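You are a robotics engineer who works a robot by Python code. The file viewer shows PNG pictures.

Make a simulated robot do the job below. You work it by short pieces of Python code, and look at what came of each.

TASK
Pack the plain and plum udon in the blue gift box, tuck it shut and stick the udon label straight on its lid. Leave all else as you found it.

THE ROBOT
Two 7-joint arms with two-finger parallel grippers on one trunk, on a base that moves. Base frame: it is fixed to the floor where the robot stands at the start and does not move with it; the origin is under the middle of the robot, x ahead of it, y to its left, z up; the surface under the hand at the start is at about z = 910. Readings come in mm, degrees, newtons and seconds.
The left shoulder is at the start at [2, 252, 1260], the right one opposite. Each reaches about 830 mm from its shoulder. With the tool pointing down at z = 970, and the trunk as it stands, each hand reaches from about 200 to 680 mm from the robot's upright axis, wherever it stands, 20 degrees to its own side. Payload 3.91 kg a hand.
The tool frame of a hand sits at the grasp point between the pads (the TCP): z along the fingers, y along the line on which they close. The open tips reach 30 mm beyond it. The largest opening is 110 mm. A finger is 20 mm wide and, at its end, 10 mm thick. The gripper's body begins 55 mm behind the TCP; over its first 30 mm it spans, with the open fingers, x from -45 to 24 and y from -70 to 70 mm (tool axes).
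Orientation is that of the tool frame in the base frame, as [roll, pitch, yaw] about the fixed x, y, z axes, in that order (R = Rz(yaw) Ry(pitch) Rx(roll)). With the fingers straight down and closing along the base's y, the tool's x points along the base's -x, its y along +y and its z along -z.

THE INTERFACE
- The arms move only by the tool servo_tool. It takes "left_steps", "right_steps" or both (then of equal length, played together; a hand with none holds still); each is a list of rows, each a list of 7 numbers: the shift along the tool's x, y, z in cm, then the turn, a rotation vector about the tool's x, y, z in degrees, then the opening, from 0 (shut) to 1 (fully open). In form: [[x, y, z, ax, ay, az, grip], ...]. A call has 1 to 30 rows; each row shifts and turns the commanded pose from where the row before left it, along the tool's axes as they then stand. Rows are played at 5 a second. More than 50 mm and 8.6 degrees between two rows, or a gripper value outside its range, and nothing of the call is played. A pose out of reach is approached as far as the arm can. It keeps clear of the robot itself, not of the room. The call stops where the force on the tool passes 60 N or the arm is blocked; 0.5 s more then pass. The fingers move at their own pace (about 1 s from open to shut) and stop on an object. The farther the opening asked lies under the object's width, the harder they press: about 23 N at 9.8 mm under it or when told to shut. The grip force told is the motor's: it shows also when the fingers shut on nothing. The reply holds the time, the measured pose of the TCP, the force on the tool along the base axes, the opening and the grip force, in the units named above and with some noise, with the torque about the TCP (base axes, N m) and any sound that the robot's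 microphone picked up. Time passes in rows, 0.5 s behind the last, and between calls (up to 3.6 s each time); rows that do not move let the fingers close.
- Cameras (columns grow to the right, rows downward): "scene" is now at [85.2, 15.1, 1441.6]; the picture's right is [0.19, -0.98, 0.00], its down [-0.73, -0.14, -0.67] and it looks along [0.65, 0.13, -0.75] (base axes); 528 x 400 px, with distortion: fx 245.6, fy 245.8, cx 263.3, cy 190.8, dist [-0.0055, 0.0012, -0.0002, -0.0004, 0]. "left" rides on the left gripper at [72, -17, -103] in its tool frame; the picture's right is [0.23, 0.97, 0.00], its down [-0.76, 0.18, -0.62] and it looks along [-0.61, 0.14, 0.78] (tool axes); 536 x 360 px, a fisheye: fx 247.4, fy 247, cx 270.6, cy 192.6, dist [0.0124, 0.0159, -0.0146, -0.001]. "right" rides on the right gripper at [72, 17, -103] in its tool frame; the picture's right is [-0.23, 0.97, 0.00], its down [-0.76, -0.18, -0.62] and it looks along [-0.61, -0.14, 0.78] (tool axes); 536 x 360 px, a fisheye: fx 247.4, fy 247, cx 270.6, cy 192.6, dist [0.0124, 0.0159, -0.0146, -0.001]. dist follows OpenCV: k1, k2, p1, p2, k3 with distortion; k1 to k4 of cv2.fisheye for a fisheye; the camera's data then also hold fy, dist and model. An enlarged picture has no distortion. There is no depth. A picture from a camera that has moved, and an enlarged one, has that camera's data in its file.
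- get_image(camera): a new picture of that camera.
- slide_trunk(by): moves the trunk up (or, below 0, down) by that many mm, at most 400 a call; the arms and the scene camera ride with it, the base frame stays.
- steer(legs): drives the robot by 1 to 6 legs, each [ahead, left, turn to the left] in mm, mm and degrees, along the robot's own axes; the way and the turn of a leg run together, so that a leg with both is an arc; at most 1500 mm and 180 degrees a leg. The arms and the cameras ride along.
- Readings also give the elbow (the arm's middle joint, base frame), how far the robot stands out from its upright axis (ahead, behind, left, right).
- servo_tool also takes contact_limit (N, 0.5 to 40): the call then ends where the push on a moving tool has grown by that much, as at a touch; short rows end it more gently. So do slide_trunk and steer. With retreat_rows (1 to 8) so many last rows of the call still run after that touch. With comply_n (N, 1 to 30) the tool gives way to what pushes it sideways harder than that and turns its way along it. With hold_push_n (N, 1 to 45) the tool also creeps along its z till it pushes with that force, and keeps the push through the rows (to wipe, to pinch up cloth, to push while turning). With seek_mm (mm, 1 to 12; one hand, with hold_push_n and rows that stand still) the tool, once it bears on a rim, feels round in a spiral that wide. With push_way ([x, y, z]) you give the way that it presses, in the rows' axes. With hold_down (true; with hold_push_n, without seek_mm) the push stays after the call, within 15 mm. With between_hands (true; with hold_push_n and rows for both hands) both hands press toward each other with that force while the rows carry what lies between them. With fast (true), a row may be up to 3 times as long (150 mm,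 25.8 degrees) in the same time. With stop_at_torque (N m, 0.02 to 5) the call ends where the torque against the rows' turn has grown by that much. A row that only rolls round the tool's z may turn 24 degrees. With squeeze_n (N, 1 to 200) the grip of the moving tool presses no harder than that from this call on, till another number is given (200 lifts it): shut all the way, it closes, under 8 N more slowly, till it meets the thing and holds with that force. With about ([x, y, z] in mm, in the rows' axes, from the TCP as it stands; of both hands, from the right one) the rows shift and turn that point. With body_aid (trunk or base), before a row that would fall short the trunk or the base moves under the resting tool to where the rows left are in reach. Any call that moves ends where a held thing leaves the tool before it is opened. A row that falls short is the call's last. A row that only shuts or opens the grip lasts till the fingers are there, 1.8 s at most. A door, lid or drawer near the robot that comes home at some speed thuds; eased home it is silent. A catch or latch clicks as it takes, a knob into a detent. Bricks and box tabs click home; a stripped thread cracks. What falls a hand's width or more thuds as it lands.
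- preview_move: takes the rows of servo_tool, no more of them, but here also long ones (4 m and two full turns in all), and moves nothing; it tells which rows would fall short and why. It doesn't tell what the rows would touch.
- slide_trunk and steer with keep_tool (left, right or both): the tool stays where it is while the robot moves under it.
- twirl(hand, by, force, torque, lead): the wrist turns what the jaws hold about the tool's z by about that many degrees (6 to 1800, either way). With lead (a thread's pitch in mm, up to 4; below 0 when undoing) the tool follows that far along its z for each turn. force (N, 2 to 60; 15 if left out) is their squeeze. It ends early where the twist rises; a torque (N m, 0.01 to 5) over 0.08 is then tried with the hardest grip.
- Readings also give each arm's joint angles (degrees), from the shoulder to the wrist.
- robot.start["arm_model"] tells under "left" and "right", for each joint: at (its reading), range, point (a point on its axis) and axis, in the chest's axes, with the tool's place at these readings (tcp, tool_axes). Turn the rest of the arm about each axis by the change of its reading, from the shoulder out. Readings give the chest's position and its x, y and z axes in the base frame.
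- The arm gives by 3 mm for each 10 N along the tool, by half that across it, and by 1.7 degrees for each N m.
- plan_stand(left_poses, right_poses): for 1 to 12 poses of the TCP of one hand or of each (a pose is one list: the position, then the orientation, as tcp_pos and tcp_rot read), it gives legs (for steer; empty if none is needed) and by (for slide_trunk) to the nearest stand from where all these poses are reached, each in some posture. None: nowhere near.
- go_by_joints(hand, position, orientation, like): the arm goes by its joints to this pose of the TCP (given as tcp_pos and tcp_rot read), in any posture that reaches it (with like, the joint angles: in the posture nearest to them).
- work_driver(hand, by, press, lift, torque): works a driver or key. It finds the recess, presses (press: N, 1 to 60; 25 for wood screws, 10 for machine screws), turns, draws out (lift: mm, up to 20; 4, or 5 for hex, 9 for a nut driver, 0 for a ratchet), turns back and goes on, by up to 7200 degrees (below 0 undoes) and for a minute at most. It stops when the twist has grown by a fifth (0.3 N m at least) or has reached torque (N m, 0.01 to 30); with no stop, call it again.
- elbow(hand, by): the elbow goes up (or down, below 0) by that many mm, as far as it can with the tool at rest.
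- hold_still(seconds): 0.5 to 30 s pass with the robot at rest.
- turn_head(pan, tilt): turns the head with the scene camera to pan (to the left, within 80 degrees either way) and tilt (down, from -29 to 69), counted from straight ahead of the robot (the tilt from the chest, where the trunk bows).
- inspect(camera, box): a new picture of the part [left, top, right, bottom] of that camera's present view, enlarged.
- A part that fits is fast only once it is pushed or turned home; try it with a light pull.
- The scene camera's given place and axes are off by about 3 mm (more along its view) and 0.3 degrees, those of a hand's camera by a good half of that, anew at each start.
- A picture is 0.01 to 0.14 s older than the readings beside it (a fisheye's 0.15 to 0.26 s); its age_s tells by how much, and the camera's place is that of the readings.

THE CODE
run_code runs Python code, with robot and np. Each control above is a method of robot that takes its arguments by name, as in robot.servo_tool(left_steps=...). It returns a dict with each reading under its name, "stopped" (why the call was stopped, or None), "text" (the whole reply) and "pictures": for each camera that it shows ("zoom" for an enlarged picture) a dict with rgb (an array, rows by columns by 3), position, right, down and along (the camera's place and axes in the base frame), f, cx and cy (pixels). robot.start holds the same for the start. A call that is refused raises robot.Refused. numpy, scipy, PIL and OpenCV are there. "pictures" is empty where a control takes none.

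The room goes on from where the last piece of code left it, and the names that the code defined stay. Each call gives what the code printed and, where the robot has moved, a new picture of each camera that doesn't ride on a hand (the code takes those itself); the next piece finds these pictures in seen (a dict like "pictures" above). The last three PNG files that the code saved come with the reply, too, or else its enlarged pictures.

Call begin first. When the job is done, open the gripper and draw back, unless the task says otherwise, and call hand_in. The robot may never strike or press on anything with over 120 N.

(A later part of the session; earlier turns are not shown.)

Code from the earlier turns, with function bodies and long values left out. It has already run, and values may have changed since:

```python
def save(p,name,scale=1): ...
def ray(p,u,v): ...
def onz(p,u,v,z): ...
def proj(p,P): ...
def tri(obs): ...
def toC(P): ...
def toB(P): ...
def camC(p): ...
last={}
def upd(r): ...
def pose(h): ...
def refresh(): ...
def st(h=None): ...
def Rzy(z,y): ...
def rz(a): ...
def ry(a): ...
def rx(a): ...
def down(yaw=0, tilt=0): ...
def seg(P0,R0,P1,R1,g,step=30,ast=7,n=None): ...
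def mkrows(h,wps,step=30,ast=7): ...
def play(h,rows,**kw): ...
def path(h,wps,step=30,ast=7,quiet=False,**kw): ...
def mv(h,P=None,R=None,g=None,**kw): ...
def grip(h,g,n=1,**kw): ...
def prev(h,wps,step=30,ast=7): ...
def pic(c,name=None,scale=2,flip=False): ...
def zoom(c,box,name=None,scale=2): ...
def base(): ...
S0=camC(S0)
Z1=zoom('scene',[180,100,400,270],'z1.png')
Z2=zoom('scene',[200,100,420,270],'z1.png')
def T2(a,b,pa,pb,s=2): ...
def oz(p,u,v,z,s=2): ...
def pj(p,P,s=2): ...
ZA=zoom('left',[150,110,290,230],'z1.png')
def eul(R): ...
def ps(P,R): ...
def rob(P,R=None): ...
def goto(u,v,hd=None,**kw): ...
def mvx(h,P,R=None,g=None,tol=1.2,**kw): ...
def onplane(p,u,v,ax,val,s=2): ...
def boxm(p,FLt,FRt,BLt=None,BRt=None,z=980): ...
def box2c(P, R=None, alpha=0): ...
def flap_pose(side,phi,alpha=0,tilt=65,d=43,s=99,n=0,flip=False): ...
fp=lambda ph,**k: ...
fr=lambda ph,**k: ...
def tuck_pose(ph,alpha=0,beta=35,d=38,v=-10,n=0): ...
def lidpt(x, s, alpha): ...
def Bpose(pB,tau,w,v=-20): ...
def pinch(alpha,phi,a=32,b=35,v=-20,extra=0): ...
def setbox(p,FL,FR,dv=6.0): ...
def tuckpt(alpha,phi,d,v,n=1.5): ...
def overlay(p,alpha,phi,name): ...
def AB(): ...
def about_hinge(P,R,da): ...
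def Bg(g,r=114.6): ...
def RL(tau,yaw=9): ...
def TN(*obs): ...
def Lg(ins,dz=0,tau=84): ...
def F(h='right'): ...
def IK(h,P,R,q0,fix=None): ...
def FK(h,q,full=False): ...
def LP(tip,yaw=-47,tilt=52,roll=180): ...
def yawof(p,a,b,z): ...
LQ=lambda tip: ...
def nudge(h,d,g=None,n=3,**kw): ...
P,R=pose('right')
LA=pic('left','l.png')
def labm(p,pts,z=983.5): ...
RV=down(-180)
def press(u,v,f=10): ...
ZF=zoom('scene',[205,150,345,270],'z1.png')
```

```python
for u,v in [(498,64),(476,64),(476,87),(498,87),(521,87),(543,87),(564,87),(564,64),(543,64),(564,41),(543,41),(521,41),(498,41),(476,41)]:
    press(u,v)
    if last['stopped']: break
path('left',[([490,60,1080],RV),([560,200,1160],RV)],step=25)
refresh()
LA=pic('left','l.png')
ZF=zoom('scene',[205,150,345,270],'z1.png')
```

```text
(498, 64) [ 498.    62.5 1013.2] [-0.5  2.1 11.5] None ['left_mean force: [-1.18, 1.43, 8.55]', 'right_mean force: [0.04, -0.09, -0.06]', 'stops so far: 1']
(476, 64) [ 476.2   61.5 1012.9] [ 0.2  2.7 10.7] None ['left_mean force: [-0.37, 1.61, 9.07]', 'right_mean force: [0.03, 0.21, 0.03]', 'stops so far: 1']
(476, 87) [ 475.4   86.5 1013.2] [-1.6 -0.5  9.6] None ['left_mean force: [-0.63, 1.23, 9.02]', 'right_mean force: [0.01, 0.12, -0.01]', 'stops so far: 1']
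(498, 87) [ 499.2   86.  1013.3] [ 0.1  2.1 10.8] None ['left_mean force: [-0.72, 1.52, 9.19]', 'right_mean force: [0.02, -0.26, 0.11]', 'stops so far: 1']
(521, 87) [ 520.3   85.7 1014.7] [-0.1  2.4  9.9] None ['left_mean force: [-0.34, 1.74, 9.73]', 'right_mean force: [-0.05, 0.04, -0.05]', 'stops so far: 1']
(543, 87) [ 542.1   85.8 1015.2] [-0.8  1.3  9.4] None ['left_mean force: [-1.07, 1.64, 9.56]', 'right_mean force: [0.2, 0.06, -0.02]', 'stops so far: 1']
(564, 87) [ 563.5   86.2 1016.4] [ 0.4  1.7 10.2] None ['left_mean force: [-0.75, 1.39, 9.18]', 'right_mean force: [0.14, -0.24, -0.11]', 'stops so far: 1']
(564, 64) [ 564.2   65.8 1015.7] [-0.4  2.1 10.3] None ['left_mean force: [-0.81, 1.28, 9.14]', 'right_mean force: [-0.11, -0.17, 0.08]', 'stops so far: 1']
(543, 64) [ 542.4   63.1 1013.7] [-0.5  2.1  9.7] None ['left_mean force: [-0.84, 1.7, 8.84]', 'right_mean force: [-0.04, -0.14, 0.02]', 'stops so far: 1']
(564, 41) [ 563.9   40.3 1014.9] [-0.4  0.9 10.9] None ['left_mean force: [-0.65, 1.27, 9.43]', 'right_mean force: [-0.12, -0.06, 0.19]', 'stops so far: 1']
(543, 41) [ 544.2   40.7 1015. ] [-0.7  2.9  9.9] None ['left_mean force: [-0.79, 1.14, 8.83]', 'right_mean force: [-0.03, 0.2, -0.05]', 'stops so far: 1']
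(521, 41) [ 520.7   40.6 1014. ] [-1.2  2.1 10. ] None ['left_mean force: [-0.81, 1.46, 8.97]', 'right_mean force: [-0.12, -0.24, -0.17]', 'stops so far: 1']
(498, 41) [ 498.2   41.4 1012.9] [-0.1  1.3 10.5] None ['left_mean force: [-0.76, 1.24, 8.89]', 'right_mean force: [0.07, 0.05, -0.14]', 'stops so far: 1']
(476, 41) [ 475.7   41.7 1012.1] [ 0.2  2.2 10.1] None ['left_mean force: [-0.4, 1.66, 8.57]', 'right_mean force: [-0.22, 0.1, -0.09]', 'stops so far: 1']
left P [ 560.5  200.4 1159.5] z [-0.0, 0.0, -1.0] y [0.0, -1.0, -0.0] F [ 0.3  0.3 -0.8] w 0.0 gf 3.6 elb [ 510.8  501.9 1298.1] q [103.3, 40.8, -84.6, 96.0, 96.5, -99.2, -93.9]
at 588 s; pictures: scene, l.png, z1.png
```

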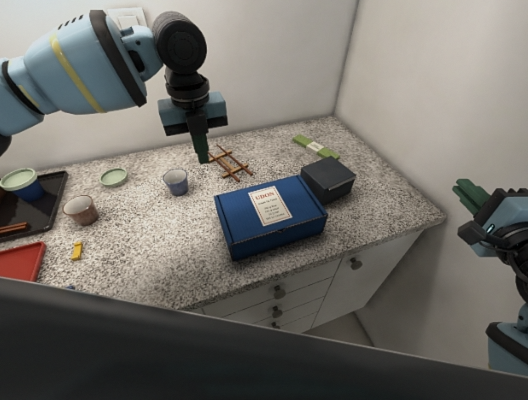

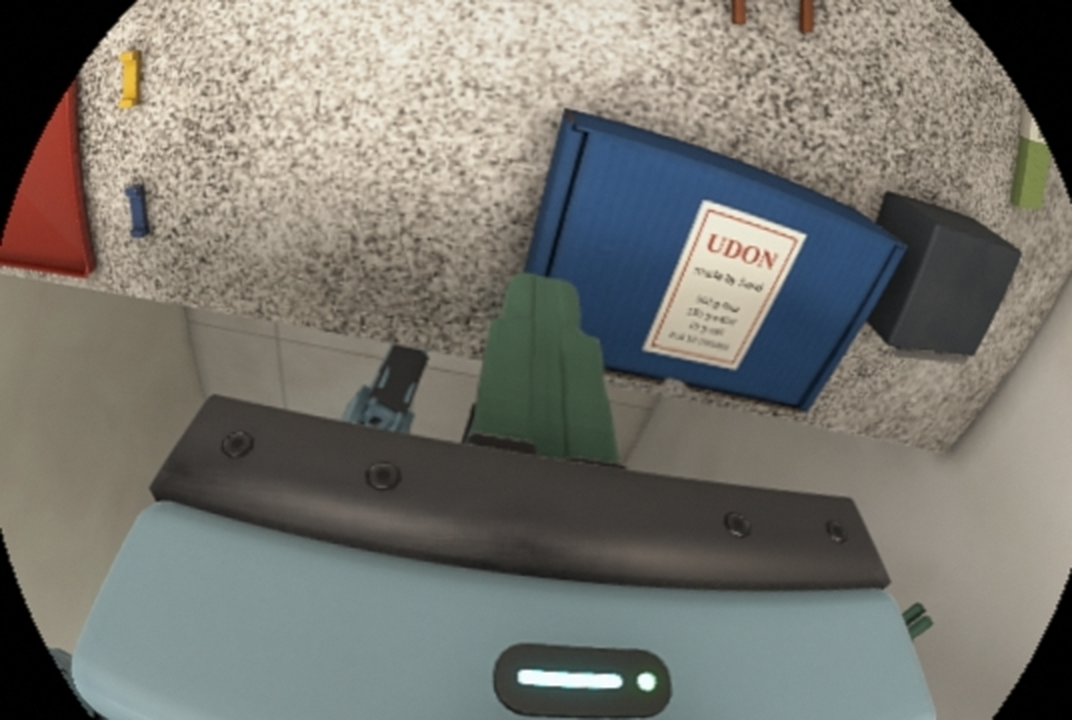

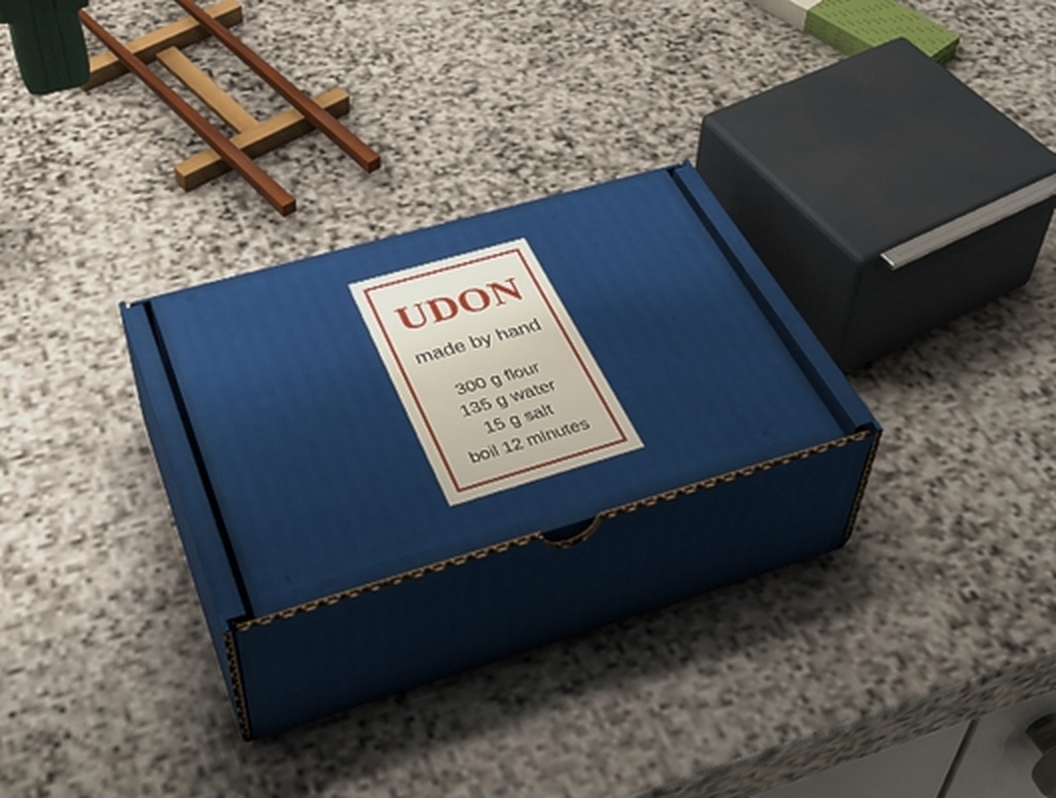

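```python
st('right')
labm(ZF,[(450,507),(644,446),(348,286),(525,238)]); labm(ZF,[(224,632),(882,429),(119,303),(688,161)])
path('left',[([521,80,1080],RV),([521,64,1030],RV)],step=25)
mvx('left',[521,64,1017],RV,step=5)
r=upd(robot.servo_tool(left_steps=[[0]*7]*6,hold_push_n=4)); print(pose('left')[0],F('left'))
P,R=pose('left'); d=R.T@np.array([0,0.1,0])
r=upd(robot.servo_tool(left_steps=[[float(d[0]),float(d[1]),0,0,0,0,0]]*10+[[0]*7]*2,hold_push_n=4)); print(pose('left')[0],F('left'),r['stopped'])
P,R=pose('left')
path('left',[(P+[0,0,15],RV),([540,230,1160],RV)],step=15)
ZG=zoom('scene',[205,150,345,270],'z1.png')
```

```text
right P [ 299.6 -245.3 1126.2] z [0.93, -0.35, -0.12] y [0.12, -0.03, 0.99] F [-0.3 -0.  -0.4] w 6.1 gf 0.1 elb [-71.2 -60.8 938.6] q [9.5, 13.1, 11.0, 133.9, -152.6, 55.2, -96.8]
[[460.8, 99.8], [462.4, 24.2], [577.0, 100.5], [578.5, 24.0]] yaw 0.14 1.11 centre [519.7  62.1 983.5]
[[438.6, 187.1], [439.7, -61.0], [599.1, 188.2], [598.8, -59.9]] yaw 0.4 0.09 centre [519.   63.6 983.5]
left P [ 522.4   63.4 1027.8] z [0.0, -0.01, -1.0] y [0.0, -1.0, 0.01] F [-0.3 -0.3  0. ] w 0.0 gf 3.8 elb [ 499.9  374.7 1239.3] q [92.7, 18.7, -91.8, 79.9, 86.9, -85.9, -88.5]
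left P [ 521.3   63.1 1017.7] z [0.0, -0.0, -1.0] y [-0.0, -1.0, 0.0] F [-0.5  0.2  0.9] w 0.0 gf 3.1 elb [ 497.8  371.  1234.3] q [91.8, 18.3, -92.2, 79.6, 86.1, -85.5, -88.3]
[ 520.4   64.9 1014.3] [-0.2  0.1  4.5]
[ 520.4   72.9 1015.1] [-0.5 -2.3  3.5] None
left P [ 541.3  230.7 1158.3] z [-0.01, -0.0, -1.0] y [0.0, -1.0, 0.0] F [-0.5 -0.2  0. ] w 0.0 gf 3.3 elb [ 504.9  529.7 1295.6] q [103.1, 46.2, -83.7, 104.1, 97.5, -99.6, -91.2]
at 600 s; pictures: scene, z1.png
```

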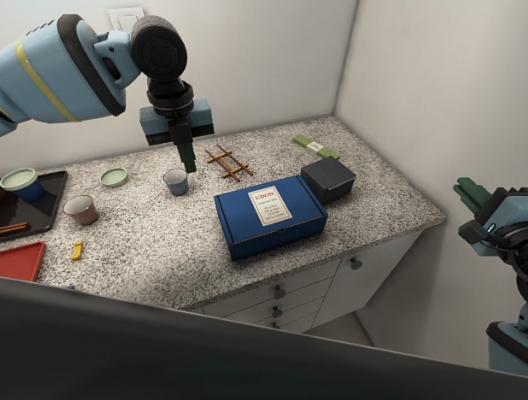

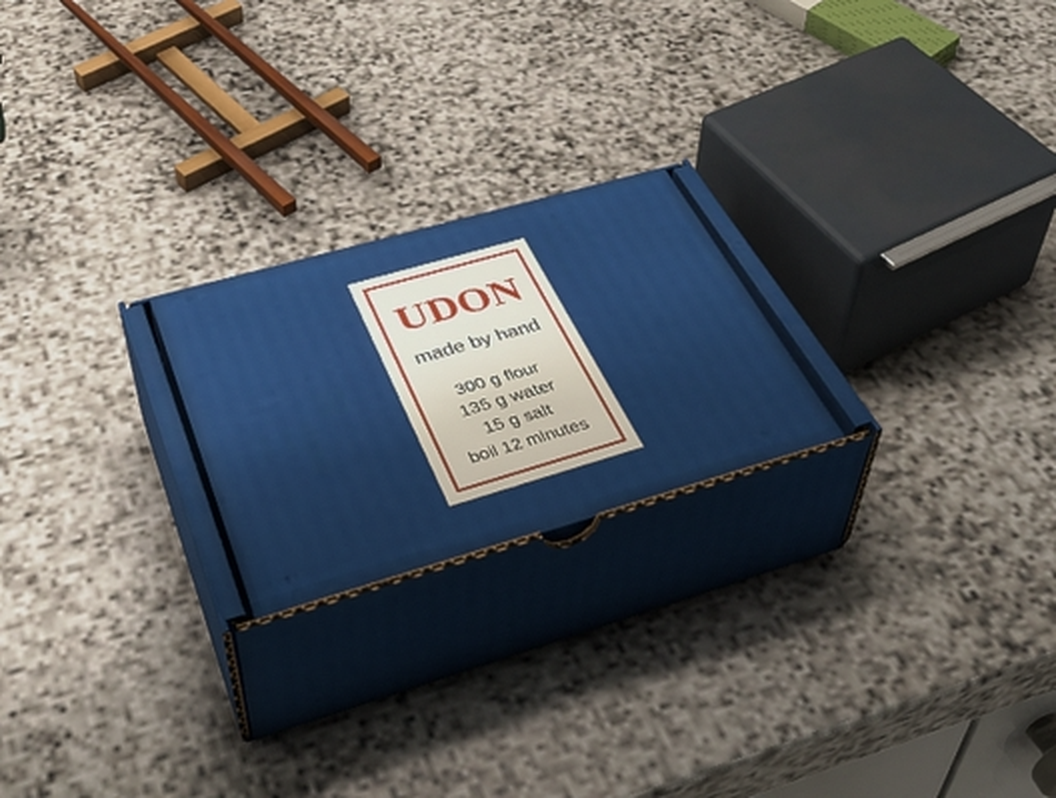

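```python
path('left',[([520,330,1160],down(-130,10),1.0),([520,340,1080],down(-90,50))],step=25)
grip('right',1.0,n=2)
upd(robot.hold_still(seconds=15))
LZ=zoom('left',[150,20,370,200],'z0.png')
path('left',[([480,400,1180],down(-60,10)),([430,440,1220],down(-30,0))],step=25)
goto(-30,300,-15)
upd(robot.turn_head(pan=5,tilt=40))
SF=pic('scene','s.png')
ZF=zoom('scene',[170,120,380,270],'z1.png')
```

```text
left P [ 519.6  341.1 1081.2] z [-0.0, -0.76, -0.65] y [1.0, -0.0, 0.0] F [-0.1 -0.1 -0.4] w 109.8 gf 0.0 elb [ 362.8  745.7 1255.3] q [82.3, 91.7, -87.3, 125.7, 115.9, -38.2, -43.7]
right P [ 298.9 -243.1 1141.4] z [0.93, -0.35, -0.1] y [0.1, -0.02, 0.99] F [-0.2 -0.4 -0.4] w 109.6 gf 0.0 elb [-66.8 -68.6 944.9] q [10.9, 13.4, 11.1, 134.8, -152.7, 56.4, -95.9]
left P [ 431.6  438.5 1219. ] z [-0.0, -0.01, -1.0] y [0.5, 0.87, -0.01] F [-0.3  0.1 -0.1] w 109.8 gf 0.0 elb [ 395.7  718.8 1285.9] q [109.1, 83.5, -68.7, 136.9, 117.0, -111.0, 59.1]
left P [ 287.4  581.1 1219.2] z [0.0, -0.0, -1.0] y [0.25, 0.97, -0.0] F [-0.6 -0.9  0.3] w 109.8 gf 0.0 elb [ 180.8  841.4 1284.6] q [109.1, 83.5, -68.7, 137.0, 117.0, -111.0, 59.2]
right P [ 339.6 -109.9 1139.9] z [0.99, -0.1, -0.11] y [0.11, 0.0, 0.99] F [0.  0.5 0. ] w 109.6 gf 0.1 elb [-59.8 -35.5 941.7] q [11.1, 13.5, 11.1, 134.9, -152.7, 56.8, -95.8]
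base [-28.4 302.6] hd -15.1 out [498.0, 280.0, 648.0, 401.0] trunk [-515.0, -1.0] chest [ -46.5  305.5 1262.9]
at 628 s; pictures: scene, z0.png, s.png, z1.png
```

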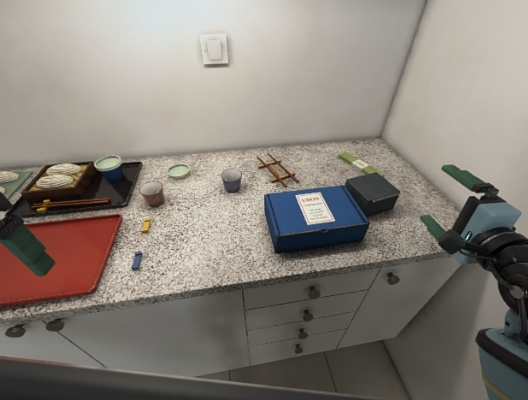

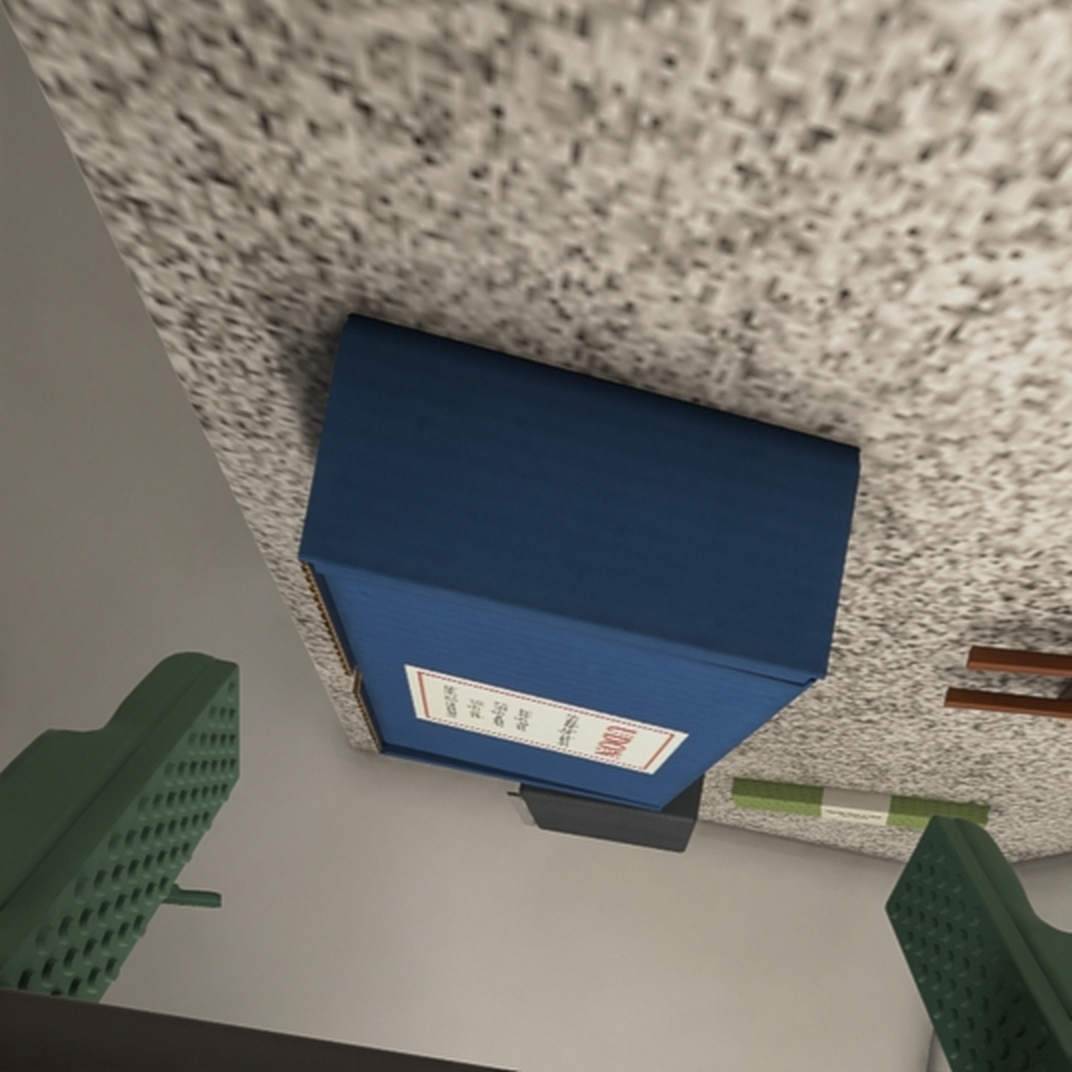

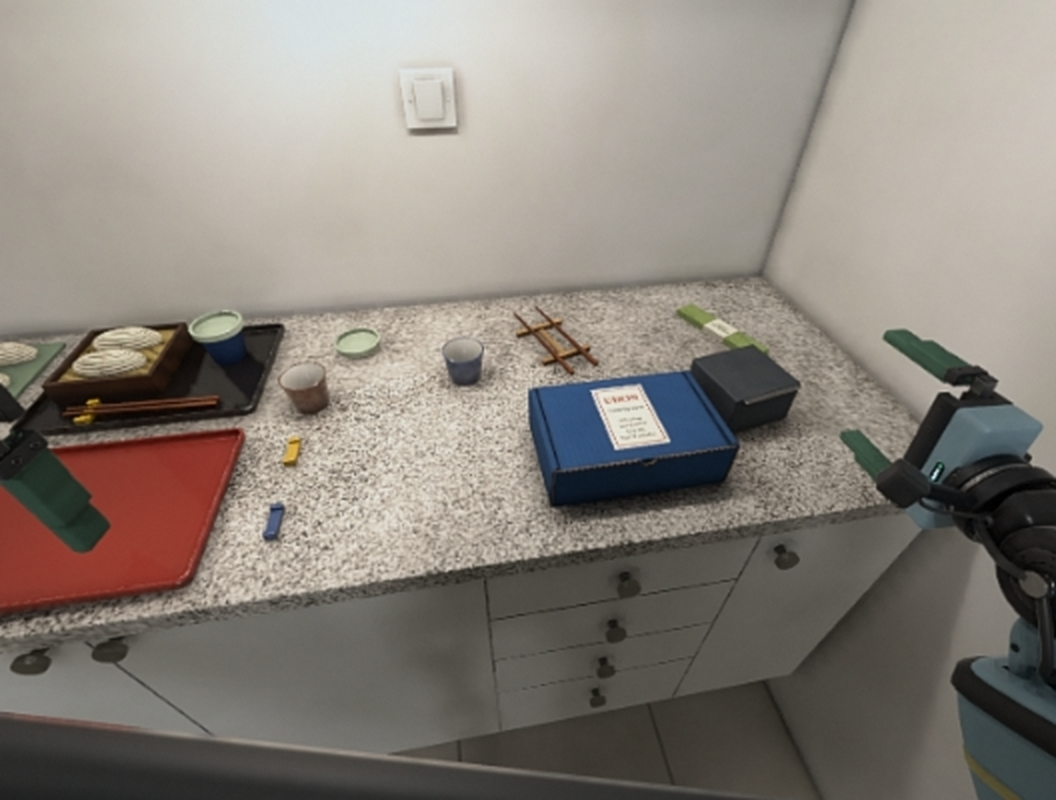

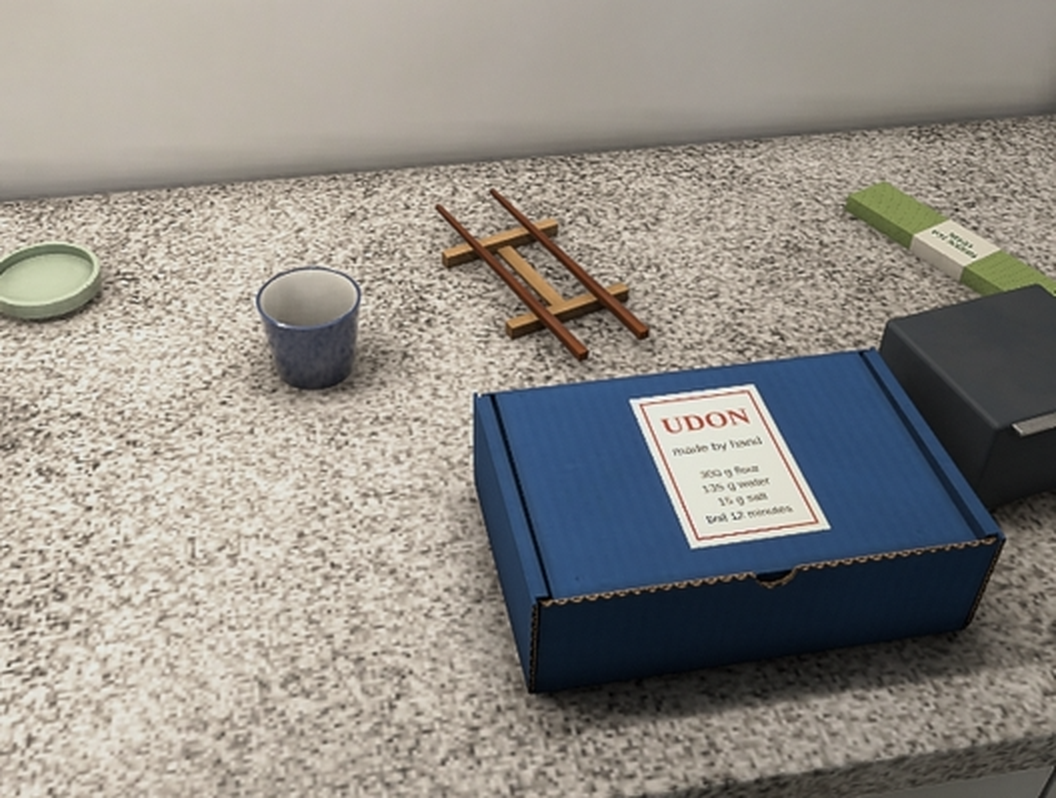

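```python
for n,a,b,z in [('brown cup',(91.5,156),(307,396),925),('yellow rest',(76,183),(292,451),918),('blue rest',(53.5,216),(274,521),918),('dish',(130,133),(358,344),920),('lidded cup',(58,117),(217,326),985),('red tray corner',(58,171),(243,431),920)]:
    print(n,onz(S0,*a,z)[:2],oz(SF,*b,z)[:2])
print('blue cup',oz(Z2,240,404,910)[:2],oz(ZF,314,388,910)[:2])
print('chopstick tip',oz(ZA,881,628,935)[:2],oz(ZF,492,191,935)[:2])
print('dispenser',oz(Z1,738,606,909)[:2],oz(SF,738,431,909)[:2])
print('green tea band',oz(Z1,828,330,925)[:2],oz(ZF,955,241,925)[:2])
labm(ZF,[(691,549),(831,529),(629,399),(754,384)],982.5); labm(ZF,[(529,603),(1005,537),(474,395),(877,349)],982.5)
```

```text
brown cup [709.2 541.4] [708.7 535.5]
yellow rest [595.3 539.9] [595.4 540.2]
blue rest [475.8 540.5] [475.2 540.2]
dish [841.1 464.5] [850.6 468.6]
lidded cup [845.5 685.1] [850.6 690.3]
red tray corner [645.7 618.4] [648.2 620. ]
blue cup [709.2 280.4] [708.  280.6]
chopstick tip [907.9 133.5] [896.9 122.4]
dispenser [525.  -98.7] [ 530.2 -126.2]
green tea band [ 775.8 -217.4] [ 780.7 -218.1]
[[462.3, 101.1], [463.3, 25.3], [580.7, 101.0], [581.2, 24.6]] yaw -0.2 0.55 centre [521.9  63.  982.5]
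[[441.9, 189.9], [442.7, -60.9], [599.6, 189.4], [600.1, -61.0]] yaw -0.1 0.14 centre [521.1  64.4 982.5]
at 628 s; pictures: none, as the robot has not moved
```

```python
print('bar end first',oz(Z1,783,531,983),'now',oz(ZF,1016,431,983))
print('dispenser back-left top first',oz(Z1,694,403,983),'now',oz(ZF,887,322,983))
print('chopstick tips, first view against last',TN((ZA,881,626),(ZF,492,191)),TN((ZA,933,528),(ZF,438,206)))
```

```text
bar end first [ 517.2 -107.3  983. ] now [ 516.3 -106.9  983. ]
dispenser back-left top first [624.7 -78.6 983. ] now [624.  -78.2 983. ]
chopstick tips, first view against last (array([917.1, 119. , 921.3]), [1.2, 1.2]) (array([902. , 166.3, 920.9]), [1.6, 1.6])
at 628 s; pictures: none, as the robot has not moved
```

Request:
hand_in()

```text
Handed in.
```

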